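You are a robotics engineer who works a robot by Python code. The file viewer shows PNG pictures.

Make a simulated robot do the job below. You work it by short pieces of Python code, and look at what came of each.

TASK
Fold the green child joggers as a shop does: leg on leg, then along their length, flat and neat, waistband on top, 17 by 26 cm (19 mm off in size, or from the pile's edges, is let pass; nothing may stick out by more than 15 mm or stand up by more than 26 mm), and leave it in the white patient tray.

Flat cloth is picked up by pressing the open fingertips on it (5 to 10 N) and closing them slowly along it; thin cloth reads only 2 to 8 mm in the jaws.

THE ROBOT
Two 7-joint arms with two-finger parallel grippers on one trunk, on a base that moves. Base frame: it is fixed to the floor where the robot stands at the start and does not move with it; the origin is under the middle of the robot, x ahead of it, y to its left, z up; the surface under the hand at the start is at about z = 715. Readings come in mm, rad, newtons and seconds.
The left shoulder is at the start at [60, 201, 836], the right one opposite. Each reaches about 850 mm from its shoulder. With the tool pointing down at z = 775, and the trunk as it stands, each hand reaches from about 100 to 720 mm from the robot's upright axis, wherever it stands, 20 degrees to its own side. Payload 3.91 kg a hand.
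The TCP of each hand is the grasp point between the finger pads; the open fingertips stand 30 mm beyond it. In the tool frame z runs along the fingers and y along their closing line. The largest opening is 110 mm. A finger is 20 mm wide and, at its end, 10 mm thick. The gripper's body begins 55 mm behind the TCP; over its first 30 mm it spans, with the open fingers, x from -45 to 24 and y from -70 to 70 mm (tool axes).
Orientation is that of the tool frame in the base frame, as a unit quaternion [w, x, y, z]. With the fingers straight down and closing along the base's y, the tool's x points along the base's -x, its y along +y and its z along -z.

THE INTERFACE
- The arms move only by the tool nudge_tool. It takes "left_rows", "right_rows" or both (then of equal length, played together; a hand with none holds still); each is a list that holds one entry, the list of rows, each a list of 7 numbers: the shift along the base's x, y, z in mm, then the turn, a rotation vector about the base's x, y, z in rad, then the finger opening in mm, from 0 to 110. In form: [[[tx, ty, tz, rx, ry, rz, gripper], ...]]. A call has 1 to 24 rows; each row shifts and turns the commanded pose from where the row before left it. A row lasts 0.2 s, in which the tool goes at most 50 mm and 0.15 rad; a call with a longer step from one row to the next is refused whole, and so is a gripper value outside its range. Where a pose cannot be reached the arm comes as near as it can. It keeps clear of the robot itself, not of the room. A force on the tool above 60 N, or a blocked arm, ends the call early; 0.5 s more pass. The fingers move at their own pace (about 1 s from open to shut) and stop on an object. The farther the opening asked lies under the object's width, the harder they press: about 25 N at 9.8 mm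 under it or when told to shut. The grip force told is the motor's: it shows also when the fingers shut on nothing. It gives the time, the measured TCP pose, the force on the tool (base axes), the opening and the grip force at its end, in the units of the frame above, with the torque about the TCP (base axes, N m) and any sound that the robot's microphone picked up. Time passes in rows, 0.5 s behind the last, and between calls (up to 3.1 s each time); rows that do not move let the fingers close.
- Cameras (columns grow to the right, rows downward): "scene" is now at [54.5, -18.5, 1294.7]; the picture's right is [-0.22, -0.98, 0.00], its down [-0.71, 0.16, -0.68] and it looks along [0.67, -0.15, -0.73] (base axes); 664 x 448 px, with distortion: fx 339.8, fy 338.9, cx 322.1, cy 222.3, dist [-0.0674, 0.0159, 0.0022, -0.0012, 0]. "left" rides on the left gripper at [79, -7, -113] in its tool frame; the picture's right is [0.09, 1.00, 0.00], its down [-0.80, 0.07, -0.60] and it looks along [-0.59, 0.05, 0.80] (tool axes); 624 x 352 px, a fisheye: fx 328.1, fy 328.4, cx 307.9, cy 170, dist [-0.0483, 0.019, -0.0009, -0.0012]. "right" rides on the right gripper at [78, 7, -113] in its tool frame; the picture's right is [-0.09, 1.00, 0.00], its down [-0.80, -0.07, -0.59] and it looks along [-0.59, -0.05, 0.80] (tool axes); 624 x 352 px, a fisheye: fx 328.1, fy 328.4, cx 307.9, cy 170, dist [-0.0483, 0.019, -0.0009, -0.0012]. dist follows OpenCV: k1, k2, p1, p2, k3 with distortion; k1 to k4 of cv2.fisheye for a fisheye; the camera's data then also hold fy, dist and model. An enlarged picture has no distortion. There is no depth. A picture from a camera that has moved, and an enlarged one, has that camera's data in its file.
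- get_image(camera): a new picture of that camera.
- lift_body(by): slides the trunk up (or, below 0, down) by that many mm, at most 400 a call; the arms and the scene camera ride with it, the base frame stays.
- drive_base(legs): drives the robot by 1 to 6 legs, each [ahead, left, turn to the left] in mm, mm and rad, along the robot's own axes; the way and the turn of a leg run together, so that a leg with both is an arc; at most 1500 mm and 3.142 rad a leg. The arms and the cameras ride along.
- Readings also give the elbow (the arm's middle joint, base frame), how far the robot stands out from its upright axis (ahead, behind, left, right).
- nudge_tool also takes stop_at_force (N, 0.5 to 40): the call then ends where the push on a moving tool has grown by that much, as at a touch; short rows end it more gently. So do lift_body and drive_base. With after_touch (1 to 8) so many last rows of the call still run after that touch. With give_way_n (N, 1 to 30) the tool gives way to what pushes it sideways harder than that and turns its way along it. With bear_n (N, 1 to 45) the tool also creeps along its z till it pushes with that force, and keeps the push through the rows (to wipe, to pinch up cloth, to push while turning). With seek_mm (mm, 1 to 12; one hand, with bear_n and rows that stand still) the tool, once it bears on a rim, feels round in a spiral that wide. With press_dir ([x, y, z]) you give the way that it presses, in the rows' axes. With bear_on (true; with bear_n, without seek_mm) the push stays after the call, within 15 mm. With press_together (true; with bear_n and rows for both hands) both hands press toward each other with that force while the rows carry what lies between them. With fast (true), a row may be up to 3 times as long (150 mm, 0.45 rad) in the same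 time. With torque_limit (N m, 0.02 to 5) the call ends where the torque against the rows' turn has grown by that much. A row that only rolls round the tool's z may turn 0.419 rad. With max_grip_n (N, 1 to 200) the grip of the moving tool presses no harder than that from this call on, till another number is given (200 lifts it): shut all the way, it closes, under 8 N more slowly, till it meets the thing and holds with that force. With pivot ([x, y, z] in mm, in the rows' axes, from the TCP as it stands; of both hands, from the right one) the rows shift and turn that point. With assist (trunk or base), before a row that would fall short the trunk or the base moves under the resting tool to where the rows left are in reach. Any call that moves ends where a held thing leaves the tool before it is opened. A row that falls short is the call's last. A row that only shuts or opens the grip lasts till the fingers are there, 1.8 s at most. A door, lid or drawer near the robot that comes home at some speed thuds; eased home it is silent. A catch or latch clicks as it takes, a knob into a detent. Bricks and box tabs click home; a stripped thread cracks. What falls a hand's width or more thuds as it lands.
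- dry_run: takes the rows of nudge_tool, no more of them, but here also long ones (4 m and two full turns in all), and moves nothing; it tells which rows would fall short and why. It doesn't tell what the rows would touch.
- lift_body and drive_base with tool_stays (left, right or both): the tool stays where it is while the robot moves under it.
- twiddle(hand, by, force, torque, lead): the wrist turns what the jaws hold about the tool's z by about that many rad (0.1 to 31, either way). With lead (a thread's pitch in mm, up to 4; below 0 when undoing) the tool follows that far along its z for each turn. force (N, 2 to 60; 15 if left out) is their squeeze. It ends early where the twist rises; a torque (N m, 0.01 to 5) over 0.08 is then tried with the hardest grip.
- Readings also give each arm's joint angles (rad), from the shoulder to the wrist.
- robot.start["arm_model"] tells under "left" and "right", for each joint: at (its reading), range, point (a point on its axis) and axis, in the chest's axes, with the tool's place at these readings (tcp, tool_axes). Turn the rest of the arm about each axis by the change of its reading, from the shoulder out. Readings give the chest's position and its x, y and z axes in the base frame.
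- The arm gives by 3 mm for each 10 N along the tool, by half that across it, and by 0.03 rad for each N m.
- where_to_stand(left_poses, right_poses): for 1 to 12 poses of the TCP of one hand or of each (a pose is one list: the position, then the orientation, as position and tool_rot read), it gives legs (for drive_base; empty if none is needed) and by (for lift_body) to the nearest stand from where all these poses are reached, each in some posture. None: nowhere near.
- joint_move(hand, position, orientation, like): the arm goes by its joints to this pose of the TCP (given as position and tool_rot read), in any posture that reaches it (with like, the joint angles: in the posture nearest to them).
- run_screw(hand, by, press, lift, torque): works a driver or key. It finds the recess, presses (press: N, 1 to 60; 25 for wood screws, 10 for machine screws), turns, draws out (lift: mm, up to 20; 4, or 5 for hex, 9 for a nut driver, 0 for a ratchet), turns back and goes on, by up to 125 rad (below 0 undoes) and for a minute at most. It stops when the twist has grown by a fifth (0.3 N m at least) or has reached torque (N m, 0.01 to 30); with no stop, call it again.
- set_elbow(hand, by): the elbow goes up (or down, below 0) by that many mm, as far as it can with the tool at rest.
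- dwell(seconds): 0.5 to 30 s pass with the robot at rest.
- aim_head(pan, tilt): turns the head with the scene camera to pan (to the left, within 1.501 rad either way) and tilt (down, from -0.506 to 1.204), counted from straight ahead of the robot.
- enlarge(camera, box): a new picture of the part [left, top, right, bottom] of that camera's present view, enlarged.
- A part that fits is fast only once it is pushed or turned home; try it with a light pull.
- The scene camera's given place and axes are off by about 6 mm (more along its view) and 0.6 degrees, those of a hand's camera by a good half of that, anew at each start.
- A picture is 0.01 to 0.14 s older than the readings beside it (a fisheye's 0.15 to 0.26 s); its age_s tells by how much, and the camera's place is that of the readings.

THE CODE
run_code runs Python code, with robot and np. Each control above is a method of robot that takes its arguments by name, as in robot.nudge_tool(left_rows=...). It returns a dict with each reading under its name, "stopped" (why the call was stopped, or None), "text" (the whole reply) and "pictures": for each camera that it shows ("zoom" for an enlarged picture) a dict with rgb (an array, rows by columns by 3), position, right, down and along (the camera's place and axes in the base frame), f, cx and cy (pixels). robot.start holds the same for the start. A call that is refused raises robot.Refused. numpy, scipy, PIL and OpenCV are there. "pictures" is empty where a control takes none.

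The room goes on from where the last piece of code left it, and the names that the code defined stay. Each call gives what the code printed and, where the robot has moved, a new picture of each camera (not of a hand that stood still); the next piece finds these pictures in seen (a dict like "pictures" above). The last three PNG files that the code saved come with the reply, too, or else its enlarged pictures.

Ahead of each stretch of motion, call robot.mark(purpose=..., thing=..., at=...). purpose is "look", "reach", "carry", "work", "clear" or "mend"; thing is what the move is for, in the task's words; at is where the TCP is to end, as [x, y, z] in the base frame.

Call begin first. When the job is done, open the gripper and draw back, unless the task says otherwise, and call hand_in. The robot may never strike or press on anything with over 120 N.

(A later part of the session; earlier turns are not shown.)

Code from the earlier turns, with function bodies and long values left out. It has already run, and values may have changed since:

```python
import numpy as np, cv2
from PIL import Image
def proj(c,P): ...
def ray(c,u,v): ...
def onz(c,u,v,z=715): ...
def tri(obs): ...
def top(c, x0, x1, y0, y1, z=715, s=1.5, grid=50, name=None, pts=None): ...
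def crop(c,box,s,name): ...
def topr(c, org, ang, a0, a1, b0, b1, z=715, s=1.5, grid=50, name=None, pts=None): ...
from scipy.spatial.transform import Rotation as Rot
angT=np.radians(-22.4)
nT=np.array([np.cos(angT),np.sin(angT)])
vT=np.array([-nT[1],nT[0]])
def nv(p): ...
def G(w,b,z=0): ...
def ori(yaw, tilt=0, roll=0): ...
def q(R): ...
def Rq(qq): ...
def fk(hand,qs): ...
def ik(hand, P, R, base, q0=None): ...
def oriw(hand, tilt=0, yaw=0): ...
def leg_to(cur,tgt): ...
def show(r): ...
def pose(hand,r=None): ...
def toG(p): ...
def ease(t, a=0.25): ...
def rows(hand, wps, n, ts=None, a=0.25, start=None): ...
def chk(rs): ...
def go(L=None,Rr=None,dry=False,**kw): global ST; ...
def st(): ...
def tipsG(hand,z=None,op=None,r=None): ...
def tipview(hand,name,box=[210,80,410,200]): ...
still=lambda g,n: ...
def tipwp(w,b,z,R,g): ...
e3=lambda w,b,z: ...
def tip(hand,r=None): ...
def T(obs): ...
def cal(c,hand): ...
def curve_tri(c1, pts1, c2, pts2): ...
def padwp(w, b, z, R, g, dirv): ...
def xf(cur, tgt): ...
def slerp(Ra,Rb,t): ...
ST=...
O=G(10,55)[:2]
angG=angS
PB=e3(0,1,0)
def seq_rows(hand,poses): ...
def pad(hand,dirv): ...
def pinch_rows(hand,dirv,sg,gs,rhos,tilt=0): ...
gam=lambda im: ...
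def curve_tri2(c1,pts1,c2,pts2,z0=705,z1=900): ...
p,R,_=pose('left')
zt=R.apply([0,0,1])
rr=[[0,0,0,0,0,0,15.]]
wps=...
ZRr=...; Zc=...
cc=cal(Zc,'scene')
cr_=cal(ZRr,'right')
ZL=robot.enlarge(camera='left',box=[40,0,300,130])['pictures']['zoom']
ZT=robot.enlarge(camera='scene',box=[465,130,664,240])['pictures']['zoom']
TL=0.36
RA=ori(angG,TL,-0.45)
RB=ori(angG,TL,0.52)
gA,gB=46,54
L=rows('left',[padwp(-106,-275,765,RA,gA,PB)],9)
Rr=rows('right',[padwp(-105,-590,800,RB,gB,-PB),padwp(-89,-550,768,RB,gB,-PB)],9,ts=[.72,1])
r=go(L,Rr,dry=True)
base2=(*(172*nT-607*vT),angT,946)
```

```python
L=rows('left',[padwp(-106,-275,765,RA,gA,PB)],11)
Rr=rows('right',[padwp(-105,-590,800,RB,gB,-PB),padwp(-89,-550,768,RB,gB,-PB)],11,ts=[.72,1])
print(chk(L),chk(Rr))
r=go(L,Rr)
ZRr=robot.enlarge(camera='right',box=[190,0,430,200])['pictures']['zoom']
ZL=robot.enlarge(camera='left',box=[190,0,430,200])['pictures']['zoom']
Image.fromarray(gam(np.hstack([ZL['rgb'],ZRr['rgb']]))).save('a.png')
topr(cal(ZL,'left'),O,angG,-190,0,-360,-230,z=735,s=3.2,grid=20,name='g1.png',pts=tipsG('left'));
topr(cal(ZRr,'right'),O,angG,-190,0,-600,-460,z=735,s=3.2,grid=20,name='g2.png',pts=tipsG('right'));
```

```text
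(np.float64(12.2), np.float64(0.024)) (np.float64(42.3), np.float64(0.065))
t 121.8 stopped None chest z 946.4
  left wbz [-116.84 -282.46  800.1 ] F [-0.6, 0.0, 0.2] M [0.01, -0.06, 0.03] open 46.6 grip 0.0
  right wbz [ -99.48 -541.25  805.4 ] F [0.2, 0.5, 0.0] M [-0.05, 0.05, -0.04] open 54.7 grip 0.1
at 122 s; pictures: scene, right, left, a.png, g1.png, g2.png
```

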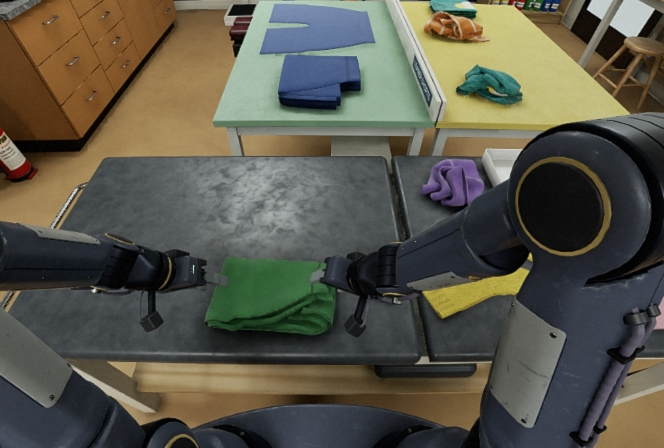

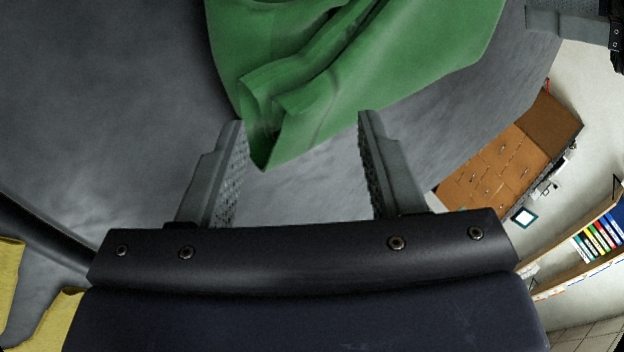

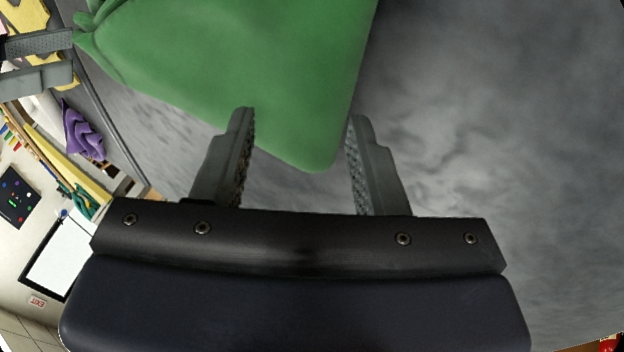

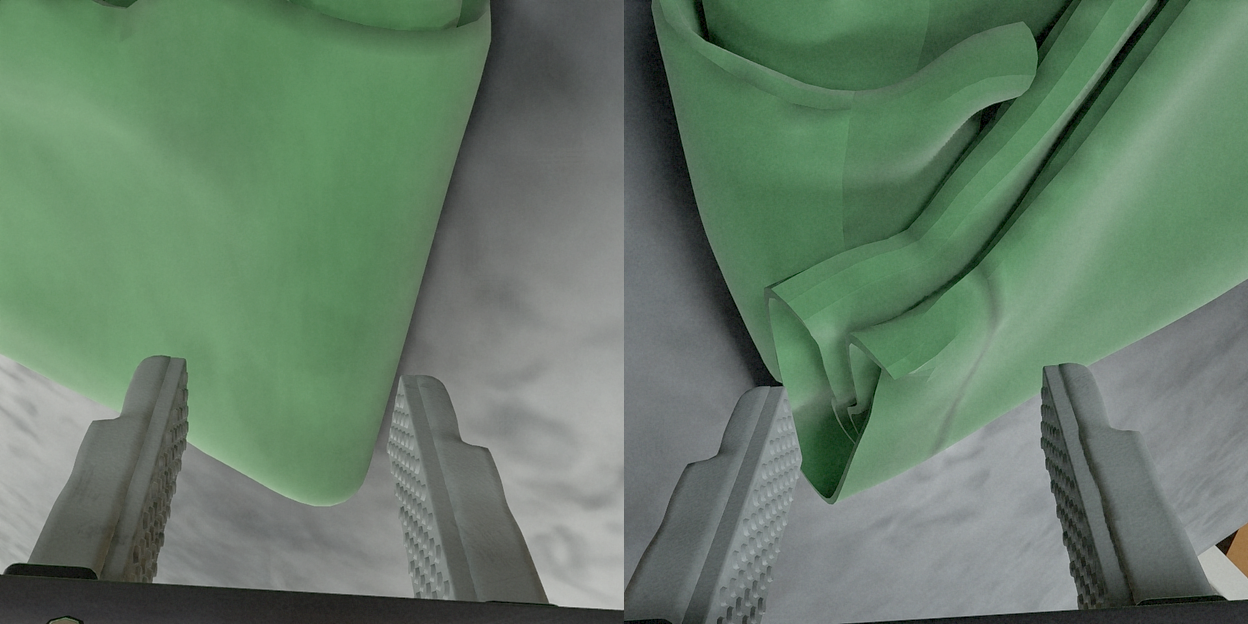

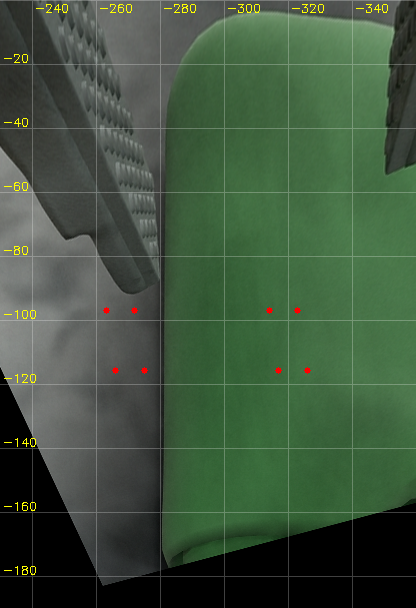

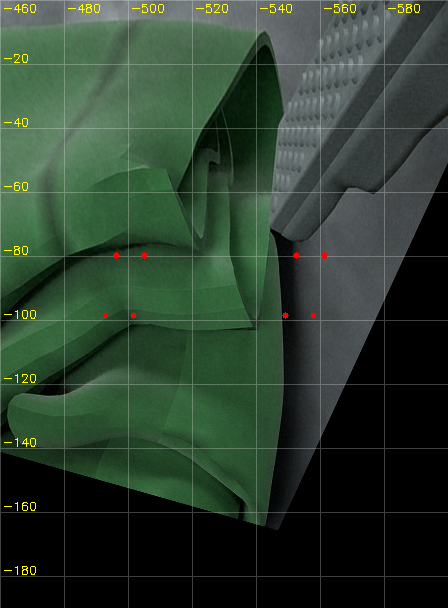

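```python
L=rows('left',[padwp(-106,-275,722.9,RA,48,PB),padwp(-106,-281.5,722.7,RA,41,PB)],8,ts=[.7,1],a=0.2)
Rr=rows('right',[padwp(-89,-552,722.9,RB,58,-PB),padwp(-89,-545.5,722.7,RB,50.5,-PB)],8,ts=[.7,1],a=0.2)
r=go(L,Rr)
print(pad('left',PB),pad('left',-PB),pad('right',-PB),pad('right',PB))
def handzoom(box=[190,0,430,200]):
    global ZL,ZRr
    ZRr=robot.enlarge(camera='right',box=box)['pictures']['zoom']
    ZL=robot.enlarge(camera='left',box=box)['pictures']['zoom']
    Image.fromarray(gam(np.hstack([ZL['rgb'],ZRr['rgb']]))).save('a.png')
handzoom()
Zc=robot.enlarge(camera='scene',box=[185,235,355,345])['pictures']['zoom']
Image.fromarray(gam(Zc['rgb'])).save('b.png')
```

```text
t 124.3 stopped None chest z 946.0
  left wbz [-116.55 -288.    756.8 ] F [0.4, 0.3, 2.3] M [0.02, -0.04, 0.02] open 41.8 grip 0.4
  right wbz [ -99.78 -538.17  760.3 ] F [0.2, -0.6, 3.1] M [0.07, -0.06, -0.06] open 50.4 grip 0.7
[-105.78 -281.38  722.49] [-105.84 -319.02  740.67] [ -89.23 -545.92  723.37] [ -88.9  -502.35  748.71]
at 124 s; pictures: scene, right, left, a.png, b.png
```

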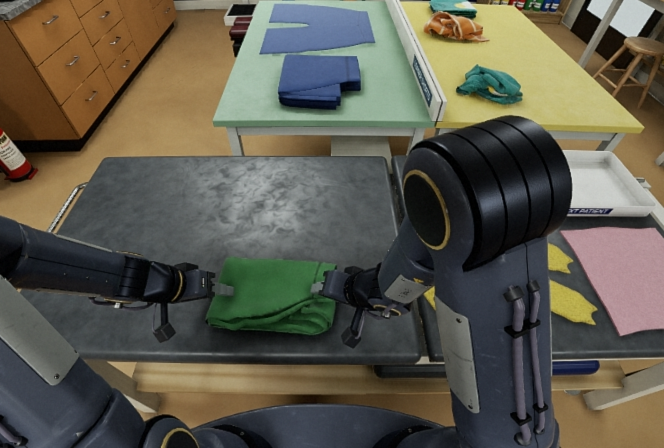

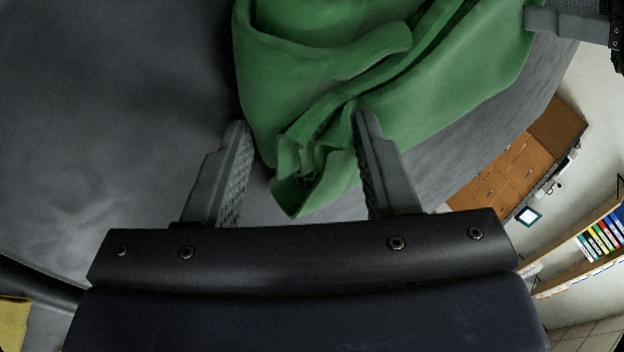

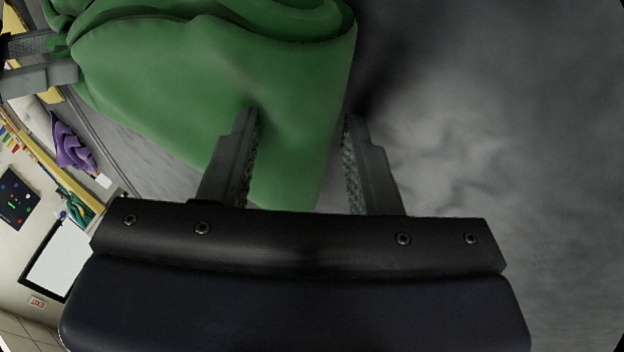

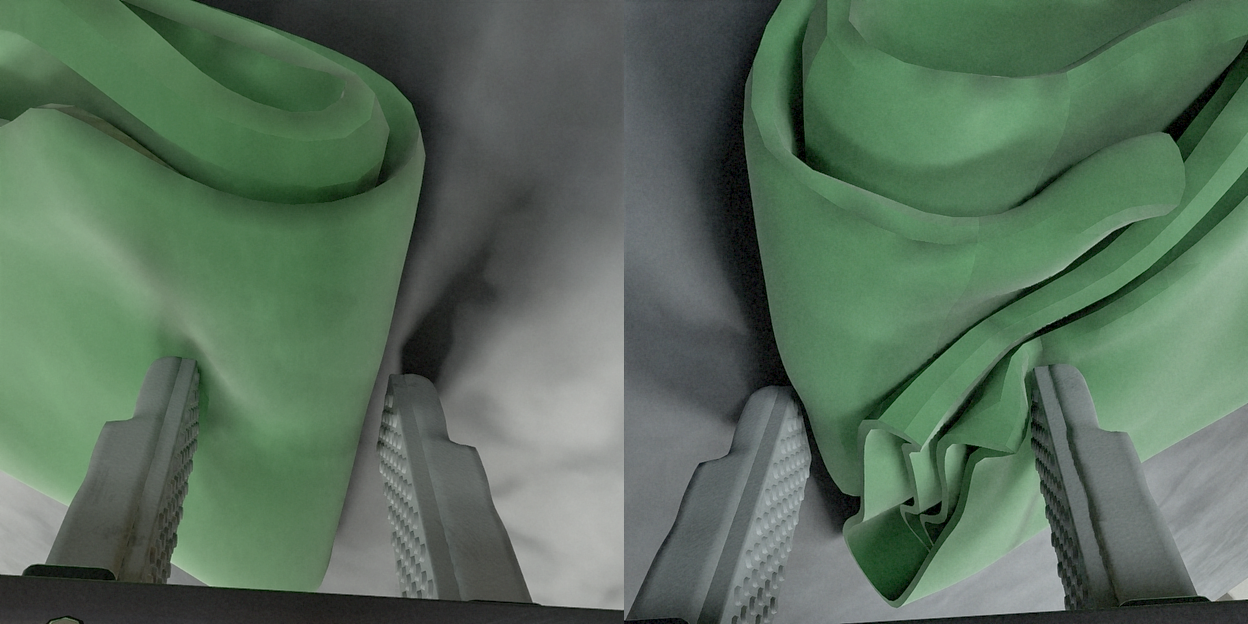

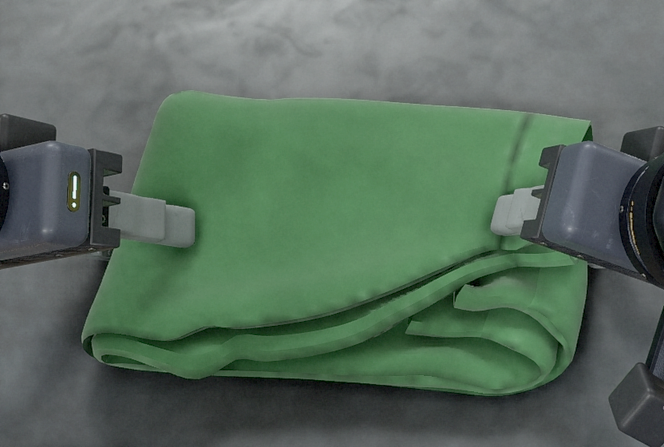

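```python
L=seq_rows('left',[padwp(-106,-319,z_,RA,g,-PB) for g,z_ in((37,739.3),(33,740),(29,742.5),(25,745.5),(21,748),(18,750))])
Rr=seq_rows('right',[padwp(-89,-502.3,z_,RB,g,PB) for g,z_ in((47,747.3),(43,748),(39,750),(35,752.5),(30,755),(26,757))])
robot.mark(purpose='work',thing='grip both ends of the folded joggers',at=list(padwp(-89,-502.3,757,RB,26,PB)[0]))
r=go(L+still(0,2),Rr+still(0,2),max_grip_n=9)
print(pad('left',PB),pad('left',-PB),pad('right',-PB),pad('right',PB))
handzoom()
Zc=robot.enlarge(camera='scene',box=[185,235,355,345])['pictures']['zoom']
Image.fromarray(gam(Zc['rgb'])).save('b.png')
```

```text
t 127.9 stopped None chest z 946.0
  left wbz [-116.87 -298.87  771.5 ] F [-0.5, -0.1, 0.2] M [0.02, -0.08, 0.05] open 17.3 grip 7.2
  right wbz [ -99.46 -526.85  774.4 ] F [0.4, 0.2, -0.3] M [0.01, 0.01, -0.02] open 23.9 grip 7.4
[-106.35 -303.33  742.44] [-106.31 -318.9   750.  ] [ -88.83 -523.42  744.1 ] [ -89.01 -502.59  755.82]
at 129 s; pictures: scene, right, left, a.png, b.png
```

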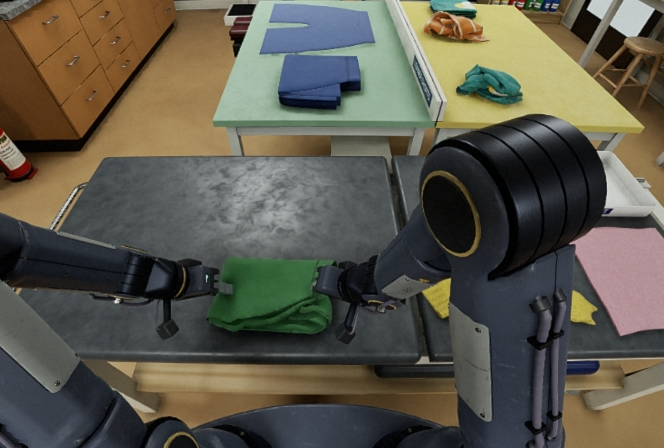

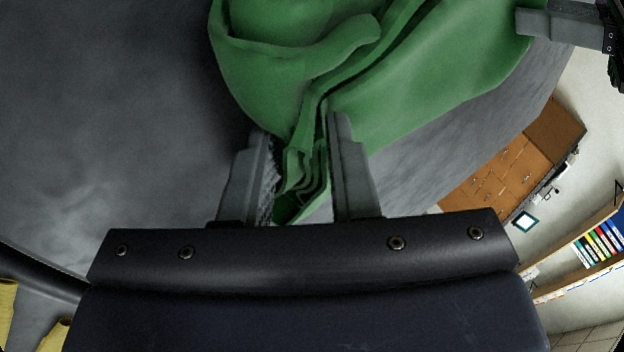

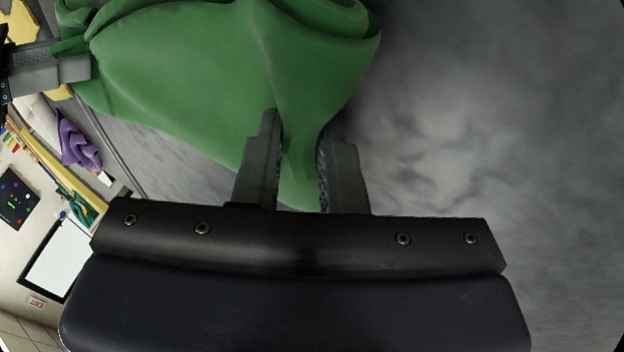

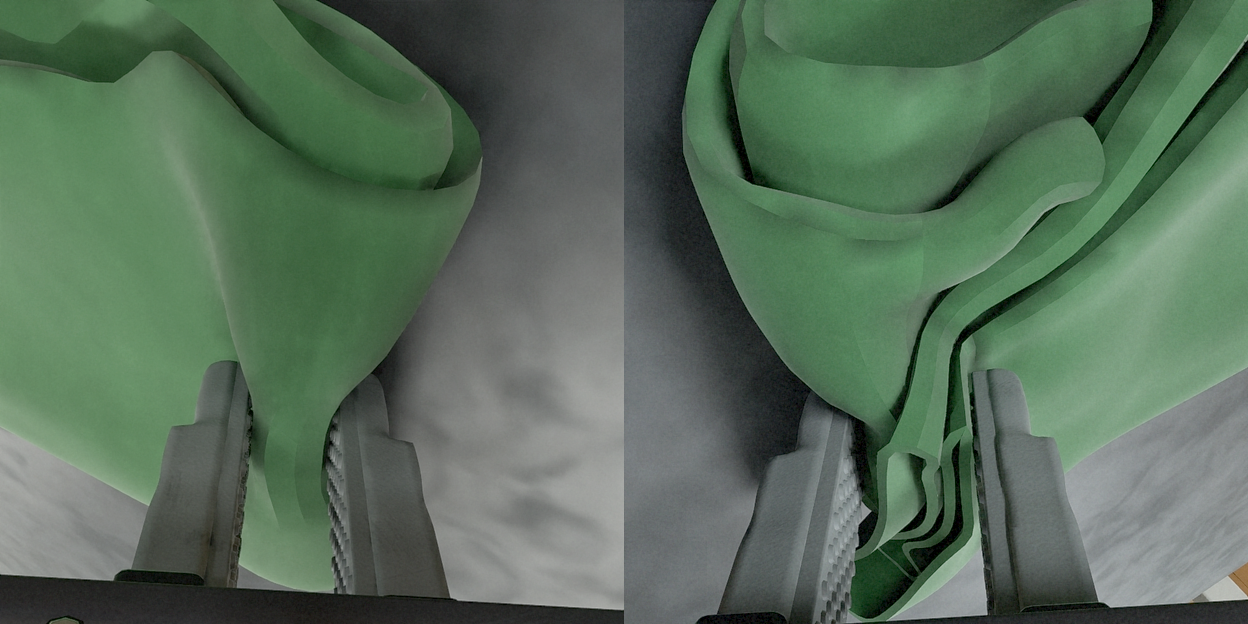

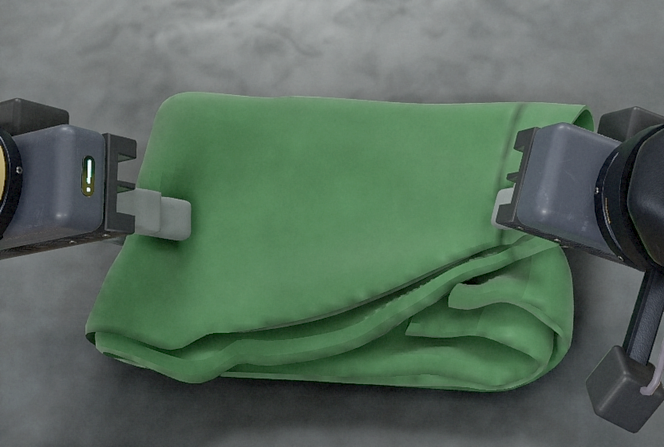

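```python
def both(dz,dw=0,db=0,closer=0,dyaw=0):
    pl,Rl,_=pose('left'); pr,Rr_,_=pose('right')
    tl_,tr_=pl+Rl.apply([0,0,30]),pr+Rr_.apply([0,0,30]); c=(tl_+tr_)/2; Rz=Rot.from_euler('z',dyaw)
    ax=(tl_-tr_)*[1,1,0]; ax/=np.linalg.norm(ax); d=e3(dw,db,dz)
    return (c+Rz.apply(pl-c-ax*closer/2)+d,Rz*Rl,0),(c+Rz.apply(pr-c+ax*closer/2)+d,Rz*Rr_,0)
a1,b1=both(50,closer=8); a2,b2=both(108,dw=15,closer=8,dyaw=angT-angG-0.004)
L=rows('left',[a1,a2],12,ts=[.5,1]); Rr=rows('right',[b1,b2],12,ts=[.5,1])
robot.mark(purpose='carry',thing='folded joggers to the white patient tray',at=list(np.r_[934*nT-712*vT,775]))
r=go(L,Rr,max_grip_n=9)
handzoom([150,0,470,220])
Zc=robot.enlarge(camera='scene',box=[160,200,380,350])['pictures']['zoom']
Image.fromarray(gam(Zc['rgb'])).save('b.png')
```

```text
t 132.1 stopped None chest z 946.4
  left wbz [-108.18 -304.5   879.9 ] F [-0.8, -0.8, -0.7] M [0.02, -0.06, 0.02] open 16.9 grip 7.5
  right wbz [ -77.44 -523.33  882.3 ] F [0.1, 0.6, -1.3] M [0.0, 0.01, -0.04] open 23.2 grip 7.4
at 133 s; pictures: scene, right, left, a.png, b.png
```

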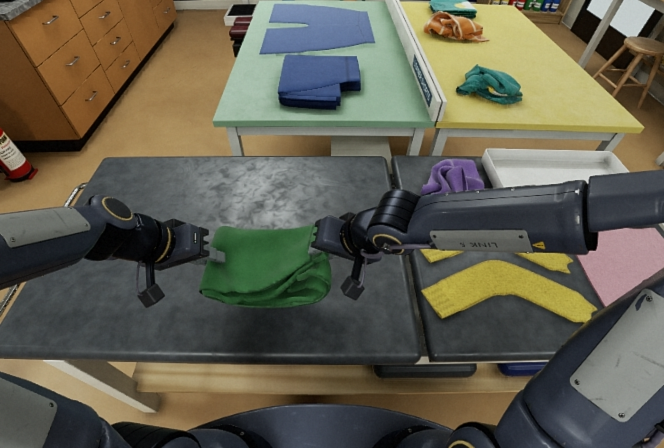

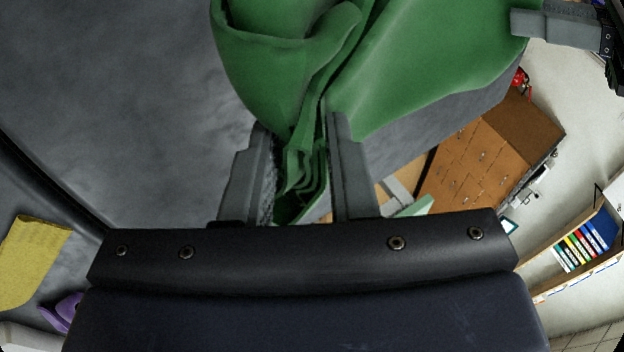

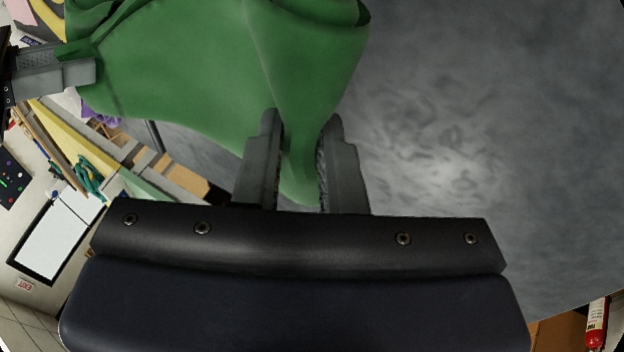

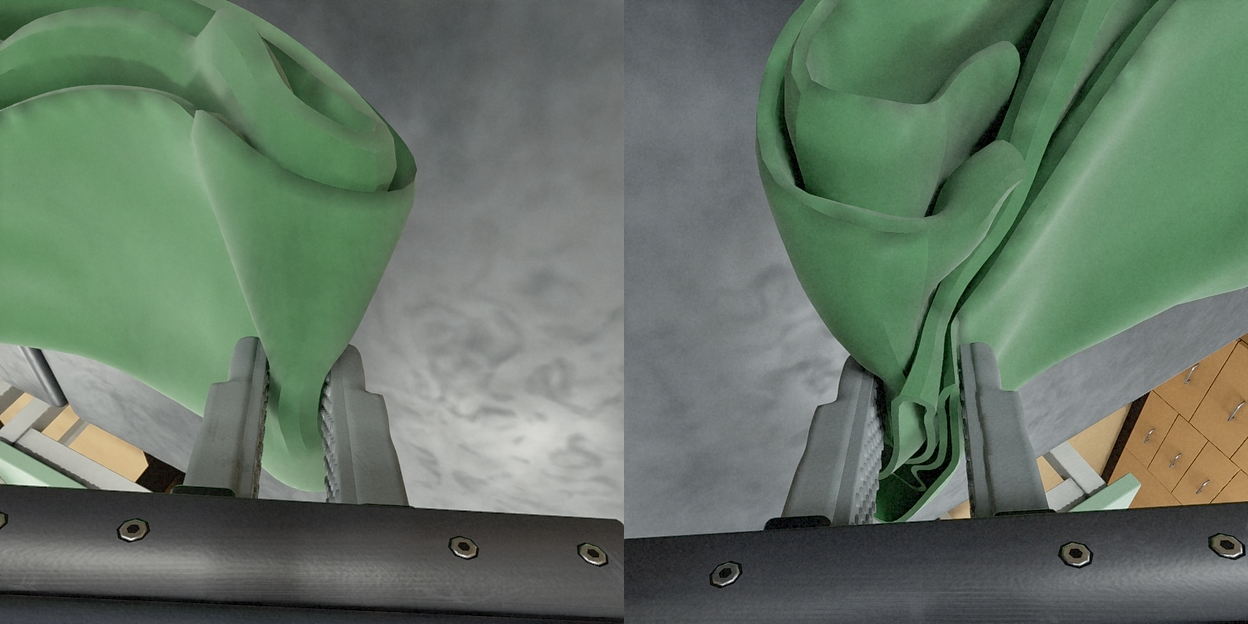

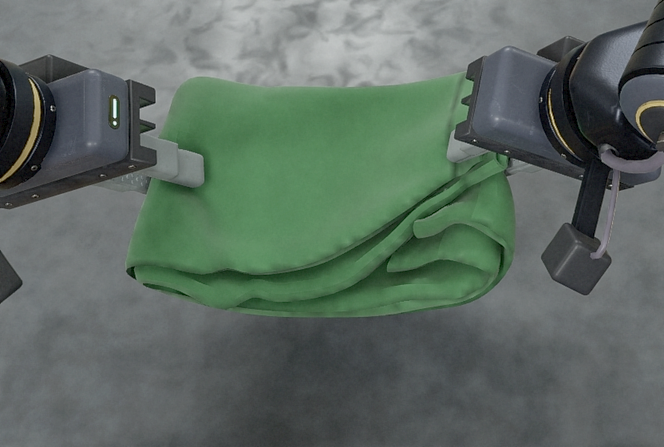

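```python
cur=np.array(ST['robot x, y, heading']); tg=np.r_[170*nT-607*vT,angT]
lg=leg_to(cur,tg); print(lg)
ST=robot.drive_base(legs=[lg]); st(); print(nv(np.array(ST['robot x, y, heading'])),ST['robot x, y, heading'],ST['stands out'])
```

```text
[10.26653355286797, -703.8690736368333, -0.003953752446729797]
t 136.9 stopped None chest z 946.4
  left wbz [  -48.44 -1009.95   879.5 ] F [-0.8, -0.8, -0.7] M [0.02, -0.07, 0.02] open 16.9 grip 7.7
  right wbz [  -17.66 -1228.43   882.4 ] F [0.2, 0.9, -0.8] M [-0.04, 0.04, -0.06] open 23.2 grip 7.6
[ 172.13 -611.01] [-73.7, -630.5, -0.392] [440.0, 290.0, 380.0, 390.0]
at 137 s; pictures: scene, right, left
```

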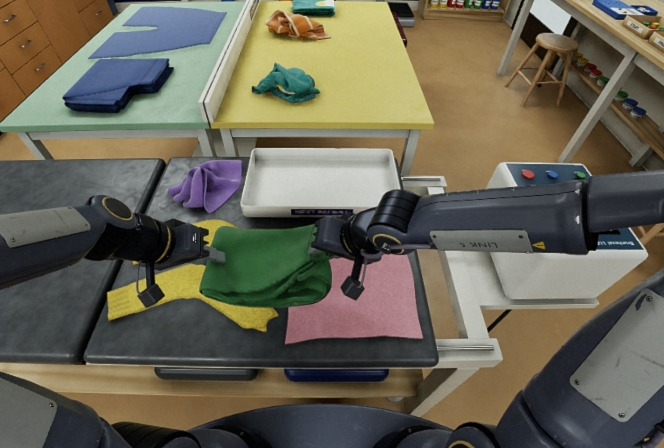

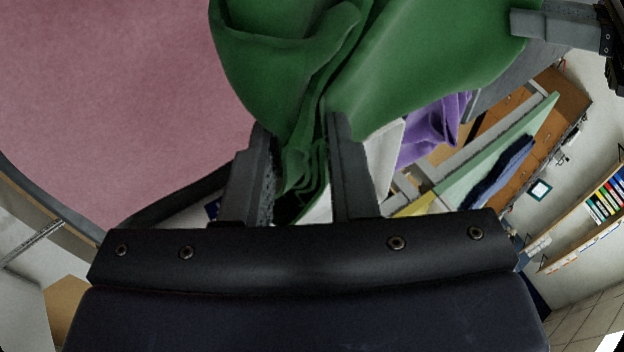

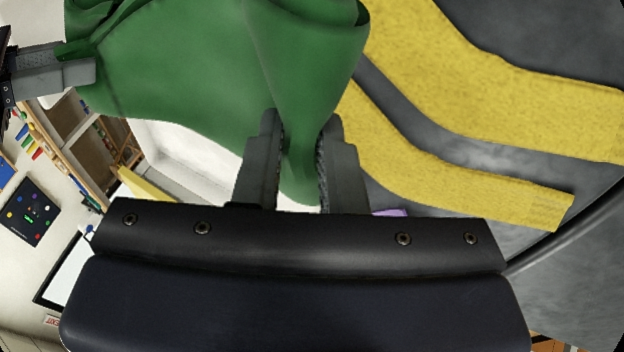

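```python
ZT3=robot.enlarge(camera='scene',box=[225,135,420,230])['pictures']['zoom']
Image.fromarray(ZT3['rgb']).save('b.png')
topr(cal(ZT3,'scene'),[0,0],angT,750,1100,-880,-340,z=758,s=2,name='g2.png');
# switch the working frame to the couch: w = n, b = v
O_S,angG_S=O.copy(),angG
O=np.zeros(2); angG=angT; ew=nT.copy(); es=-vT.copy(); FAR=e3(1,0,0); PB=e3(0,1,0)
print(pad('left',PB),pad('left',-PB),pad('right',-PB),pad('right',PB))
Zc=robot.enlarge(camera='scene',box=[185,215,350,320])['pictures']['zoom']; Image.fromarray(gam(Zc['rgb'])).save('a.png')
```

```text
[ 586.2  -399.07  850.5 ] [ 586.12 -414.27  857.88] [ 602.22 -610.66  852.25] [ 602.16 -590.45  863.65]
at 137 s; pictures: b.png, g2.png, a.png
```

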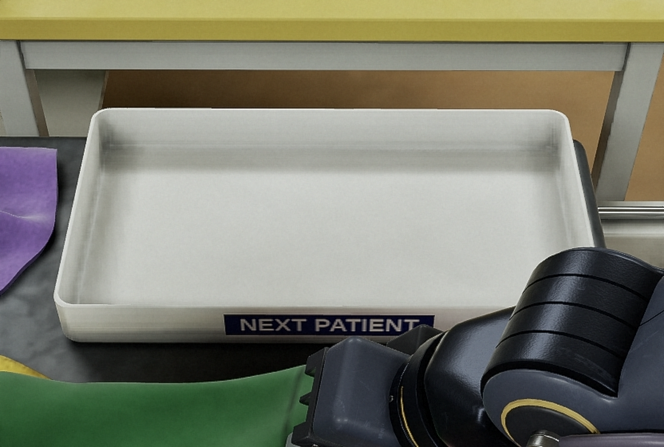

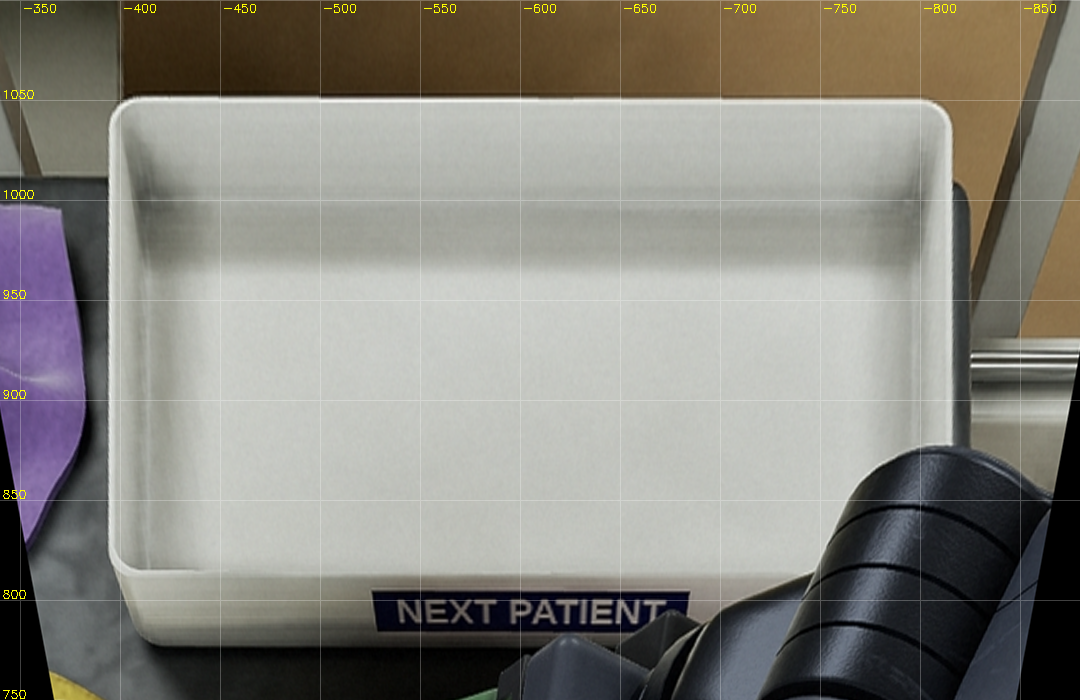

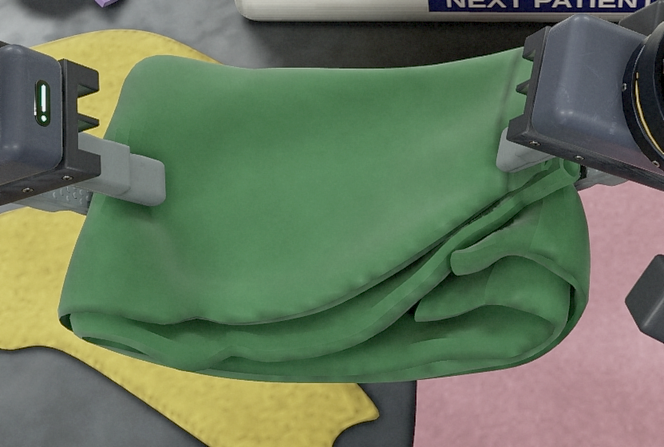

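```python
cc=cal(Zc,'scene')
print([toG(onz(cc,330,382,z_)) for z_ in (770,790,810)],[toG(onz(cc,330,68,z_)) for z_ in (820,840,860)])
a1,b1=both(0,dw=190,db=-72); a2,b2=both(-8,dw=334,db=-101)
L=rows('left',[a1,a2],16,ts=[.55,1]); Rr=rows('right',[b1,b2],16,ts=[.55,1])
r=go(L,Rr,dry=True)
if 'every row' in r['text']:
    r=go(L,Rr,max_grip_n=9)
    print(pad('left',PB),pad('left',-PB),pad('right',-PB),pad('right',PB),ST['right_joint angles'])
    Zc=robot.enlarge(camera='scene',box=[215,110,430,240])['pictures']['zoom']; Image.fromarray(gam(Zc['rgb'])).save('b.png')
```

```text
[array([ 528.23, -495.19,  770.  ]), array([ 518.74, -498.74,  790.  ]), array([ 509.25, -502.28,  810.  ])] [array([ 689.7 , -484.28,  820.  ]), array([ 673.85, -488.5 ,  840.  ]), array([ 658.  , -492.73,  860.  ])]
[(np.float64(31.4), np.float64(0.0)), (np.float64(31.4), np.float64(0.0))]
every row is in reach
t 140.9 stopped None chest z 947.2
  left wbz [ 909.89 -496.32  871.4 ] F [-0.6, -0.8, -0.9] M [0.01, -0.03, 0.0] open 16.9 grip 7.2
  right wbz [ 926.02 -716.27  874.1 ] F [-0.1, 0.9, -1.0] M [-0.02, 0.0, -0.06] open 23.2 grip 6.8
[ 920.26 -501.    842.39] [ 920.19 -516.22  849.74] [ 936.57 -712.46  843.95] [ 936.46 -692.27  855.39] [0.162, 1.253, 0.908, 0.564, 2.354, -1.131, -2.859]
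at 141 s; pictures: scene, right, left, b.png
```

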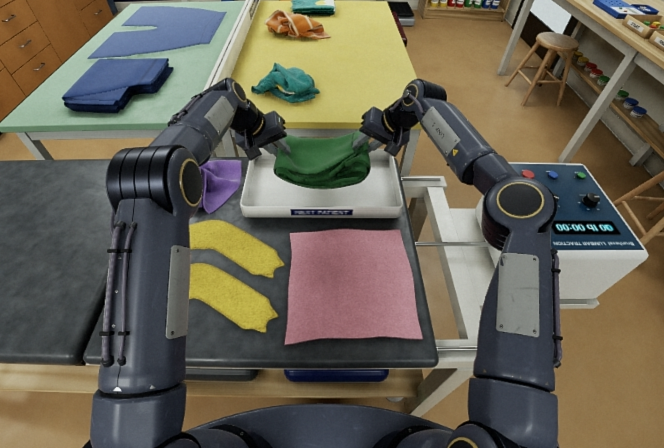

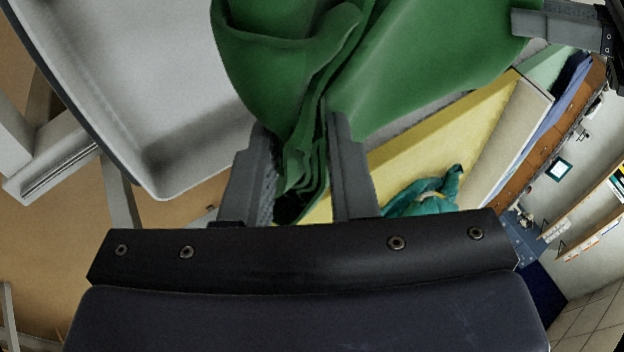

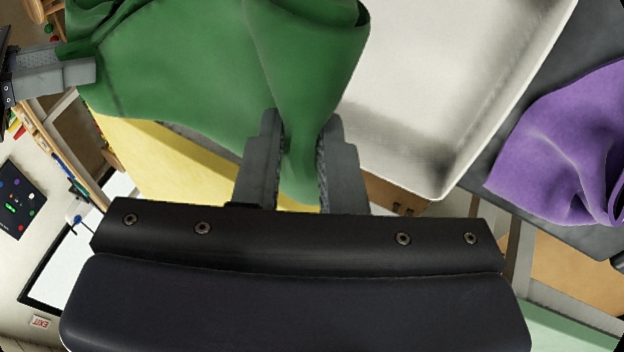

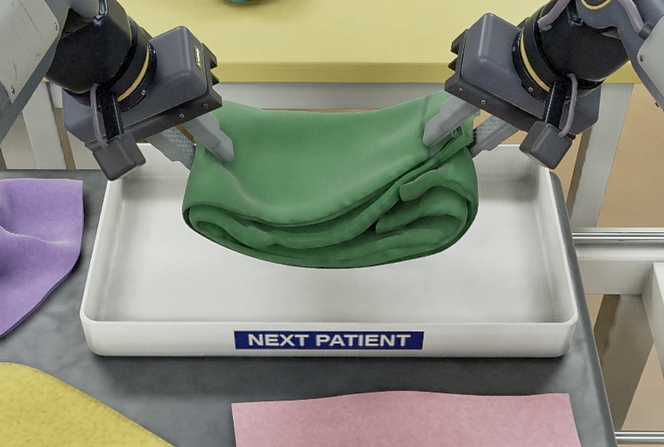

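```python
a1,b1=both(-55,dw=3,db=0); a2,b2=both(-96.5,dw=3,db=0,closer=-8)
L=rows('left',[a1,a2],12,ts=[.5,1]); Rr=rows('right',[b1,b2],12,ts=[.5,1])
r=go(L,Rr,dry=True)
if 'every row' in r['text']:
    r=go(L,Rr,max_grip_n=9)
    print(pad('left',PB),pad('left',-PB),pad('right',-PB),pad('right',PB),ST['right_joint angles'])
    Zc=robot.enlarge(camera='scene',box=[225,120,420,235])['pictures']['zoom']; Image.fromarray(gam(Zc['rgb'])).save('b.png')
```

```text
[(np.float64(12.5), np.float64(0.0)), (np.float64(12.5), np.float64(0.0))]
every row is in reach
t 144.2 stopped None chest z 945.6
  left wbz [ 912.77 -491.78  775.3 ] F [-0.6, 0.0, 1.1] M [0.04, -0.07, 0.04] open 16.7 grip 8.0
  right wbz [ 929.59 -720.74  778.  ] F [0.2, -0.3, 2.0] M [0.02, 0.09, -0.03] open 23.0 grip 6.8
[ 923.08 -496.56  746.31] [ 923.02 -511.59  753.57] [ 940.07 -716.8   747.88] [ 940.06 -696.82  759.27] [0.232, 1.386, 0.909, 0.6, 2.313, -0.991, -2.906]
at 144 s; pictures: scene, right, left, b.png
```

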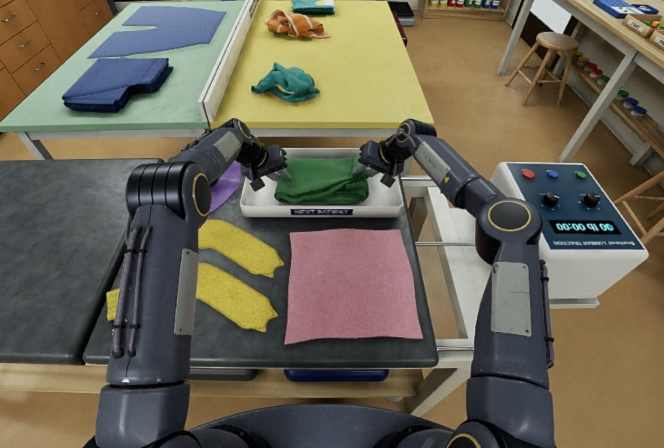

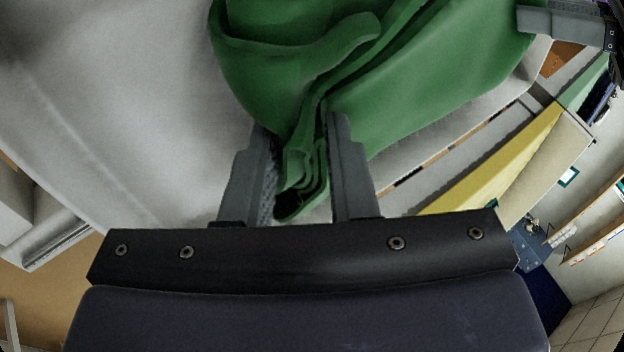

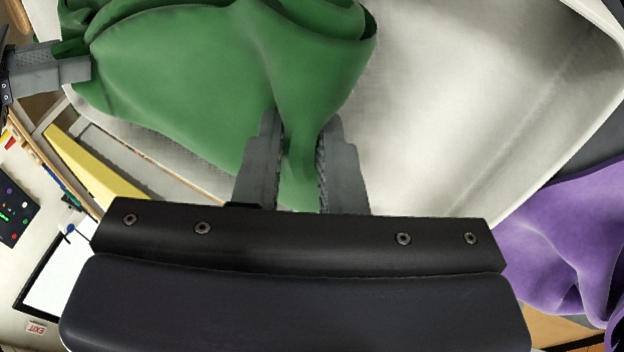

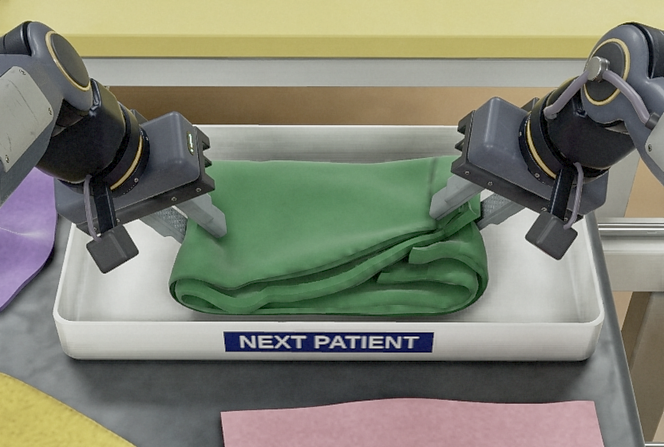

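```python
_,RA2,_=pose('left'); _,RB2,_=pose('right')
UA,UB=pad('left',-PB),pad('right',PB)
pa=[padwp(UA[0],UA[1],z_,RA2,g,-PB) for g,z_ in((22,752),(28,750),(35,749),(42,749),(49,751.5))]
pb_=[padwp(UB[0],UB[1],z_,RB2,g,PB) for g,z_ in((29,757.5),(35,756),(43,756),(50,757.5),(58,761))]
L=seq_rows('left',pa)+still(49,1); Rr=seq_rows('right',pb_)+still(58,1)
L+=rows('left',[(pa[-1][0]+e3(-8,10,28),RA2,49),(pa[-1][0]+e3(-30,45,85),RA2,49)],7,ts=[.4,1],start=pa[-1])
Rr+=rows('right',[(pb_[-1][0]+e3(-8,-10,28),RB2,58),(pb_[-1][0]+e3(-30,-45,85),RB2,58)],7,ts=[.4,1],start=pb_[-1])
r=go(L,Rr,dry=True)
if 'every row' in r['text']:
    robot.mark(purpose='clear',thing='folded joggers in the white patient tray',at=list(pb_[-1][0]+e3(-30,-45,85)))
    r=go(L,Rr,max_grip_n=200)
    Zc=robot.enlarge(camera='scene',box=[235,130,410,230])['pictures']['zoom']; Image.fromarray(gam(Zc['rgb'])).save('b.png')
    topr(cal(Zc,'scene'),[0,0],angT,780,1070,-830,-380,z=742,s=2.4,grid=25,name='g2.png');
```

```text
[(np.float64(22.3), np.float64(0.0)), (np.float64(22.3), np.float64(0.0))]
every row is in reach
t 148.1 stopped None chest z 946.1
  left wbz [ 882.75 -431.79  852.2 ] F [-0.5, -0.3, 0.2] M [0.04, -0.05, 0.04] open 48.4 grip 0.0
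  right wbz [ 899.08 -779.5   855.9 ] F [-0.1, -0.1, -0.2] M [0.03, 0.01, 0.0] open 58.3 grip 0.1
at 148 s; pictures: scene, right, left, b.png, g2.png
```

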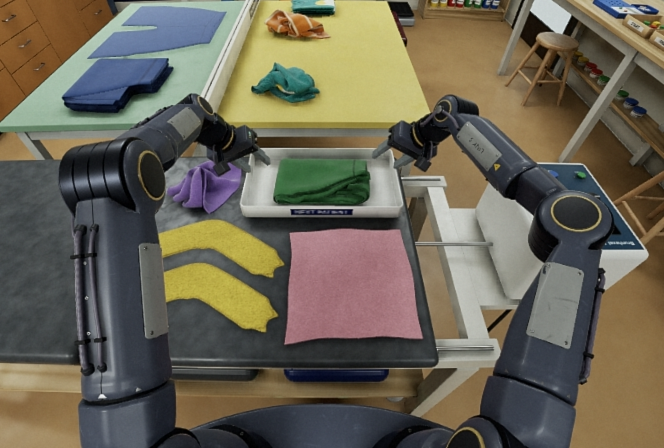

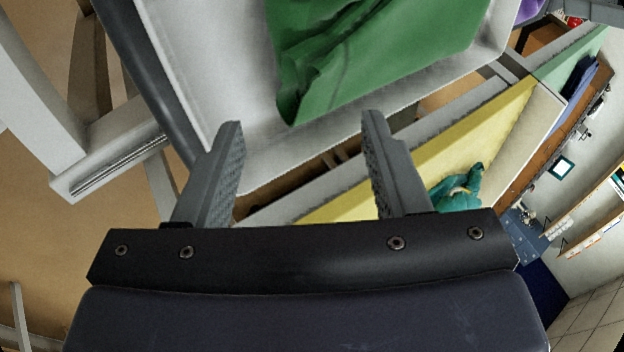

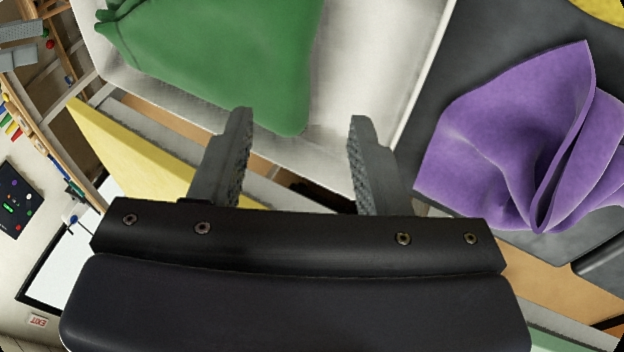

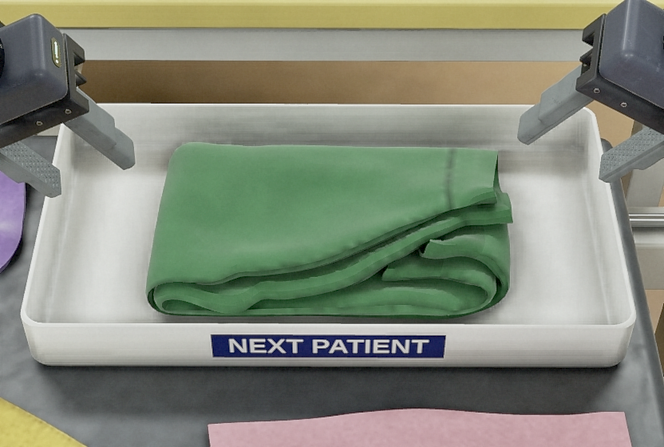

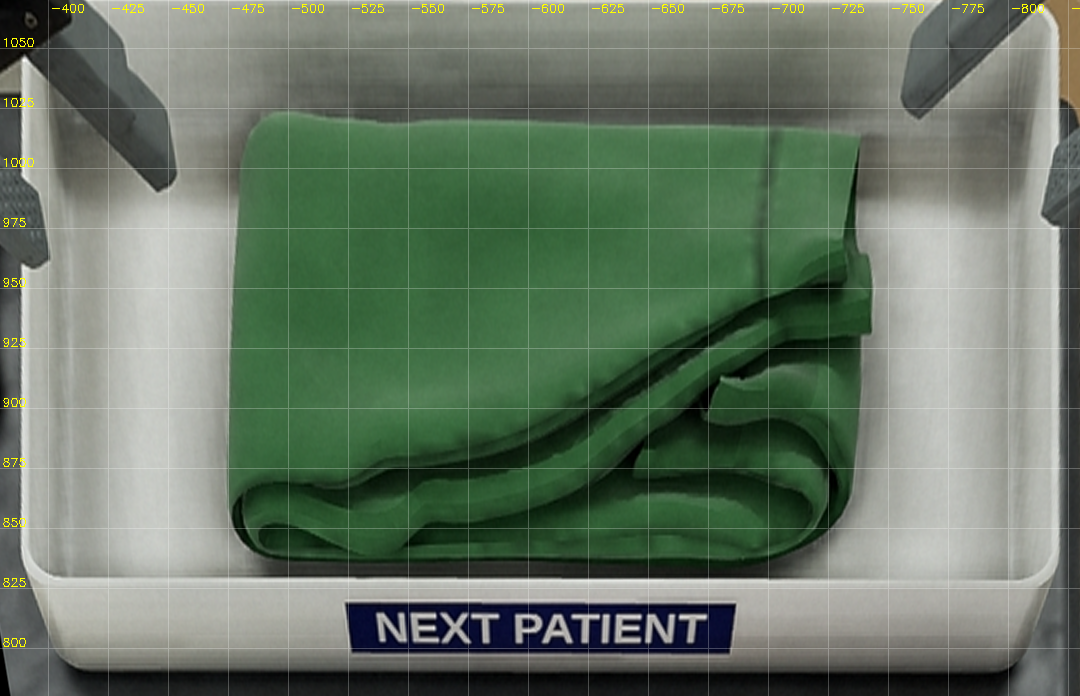

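```python
Zc=robot.enlarge(camera='scene',box=[268,145,380,215])['pictures']['zoom']; Image.fromarray(gam(Zc['rgb'])).save('b.png')
ZRr=robot.enlarge(camera='right',box=[250,0,400,140])['pictures']['zoom']; Image.fromarray(gam(ZRr['rgb'])).save('a.png')
ZL=robot.enlarge(camera='left',box=[80,0,330,150])['pictures']['zoom']; Image.fromarray(gam(ZL['rgb'])).save('c.png')
```

```text
at 148 s; pictures: b.png, a.png, c.png
```

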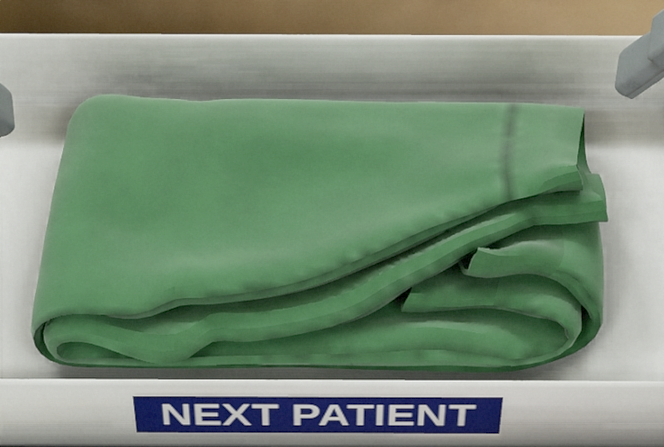

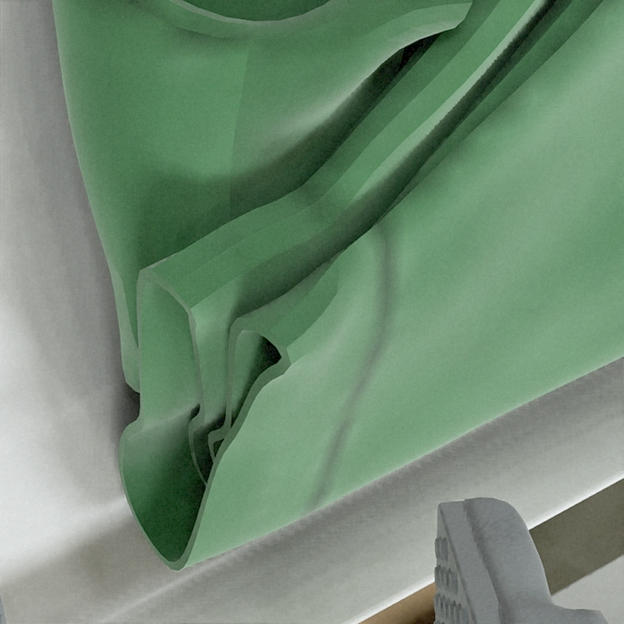

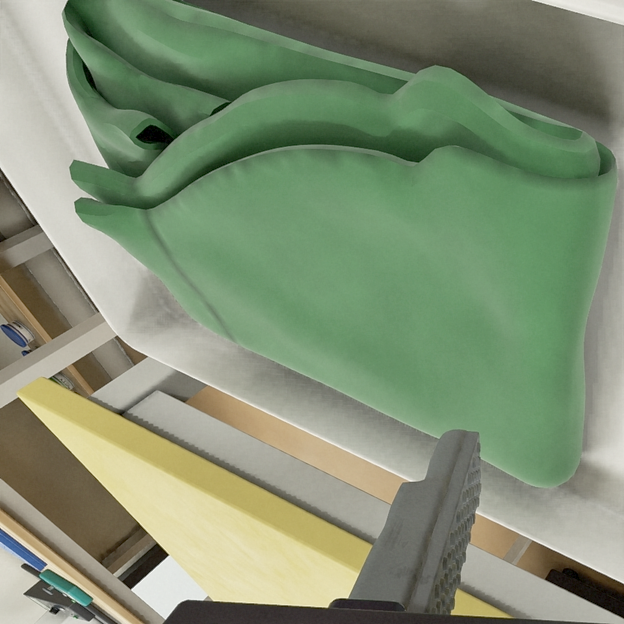

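```python
cc=cal(Zc,'scene'); cr_=cal(ZRr,'right'); cl_=cal(ZL,'left')
print('upper corner top',T([(cc,577,166),(cr_,289,362),(cl_,78,216)]))
print('upper corner low',T([(cc,581,189),(cr_,236,322)]))
print('lower corner top',T([(cc,604,199),(cr_,191,308)]))
print('lower corner low',T([(cc,607,221),(cr_,140,270)]))
print('seam outer',T([(cc,511,199),(cr_,375,228),(cl_,146,210)]))
print('waist fold corner',T([(cc,584,110),(cr_,180,569)]))
print('seam fold',T([(cc,512,104),(cr_,315,510),(cl_,238,343)]))
print('outer step notch',T([(cc,178,303),(cl_,420,162)]),'convex',T([(cc,145,313),(cl_,450,147)]))
print('inner step',T([(cc,165,364),(cl_,435,67)]))
print('top edge',*curve_tri2(cc,[(90,315),(230,295),(300,278),(360,255),(420,230),(470,213)],cl_,[(600,178),(550,177),(490,160),(450,147),(420,162),(380,151),(320,145),(270,150),(220,168),(180,190),(146,210)]),sep='\n')
```

```text
upper corner top (array([ 927.97, -722.94,  780.38]), array([2. , 1.5, 2. ]))
upper corner low (array([ 921.59, -726.89,  770.96]), array([0.3, 0.3]))
lower corner top (array([ 912.51, -736.42,  773.28]), array([0.4, 0.4]))
lower corner low (array([ 911.46, -739.1 ,  760.47]), array([0.4, 0.4]))
seam outer (array([ 922.27, -693.58,  765.13]), array([1.8, 1.5, 2.3]))
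waist fold corner (array([1003.04, -737.21,  749.29]), array([0.3, 0.3]))
seam fold (array([1007.91, -699.61,  749.75]), array([2.3, 1.6, 2. ]))
outer step notch (array([ 867.94, -542.22,  751.01]), array([0.8, 0.8])) convex (array([ 859.25, -527.81,  752.97]), array([0.4, 0.4]))
inner step (array([ 841.77, -537.86,  740.99]), array([2.5, 2.5]))
top edge
(array([ 860.3 , -502.58,  750.  ]), 0.5)
(array([ 870.08, -565.56,  753.  ]), 0.7)
(array([ 876.48, -597.26,  757.5 ]), 0.3)
(array([ 887.27, -624.52,  761.5 ]), 0.4)
(array([ 901.61, -652.18,  763.5 ]), 0.6)
(array([ 914.59, -675.8 ,  762.  ]), 0.5)
at 148 s; pictures: none, as the robot has not moved
```

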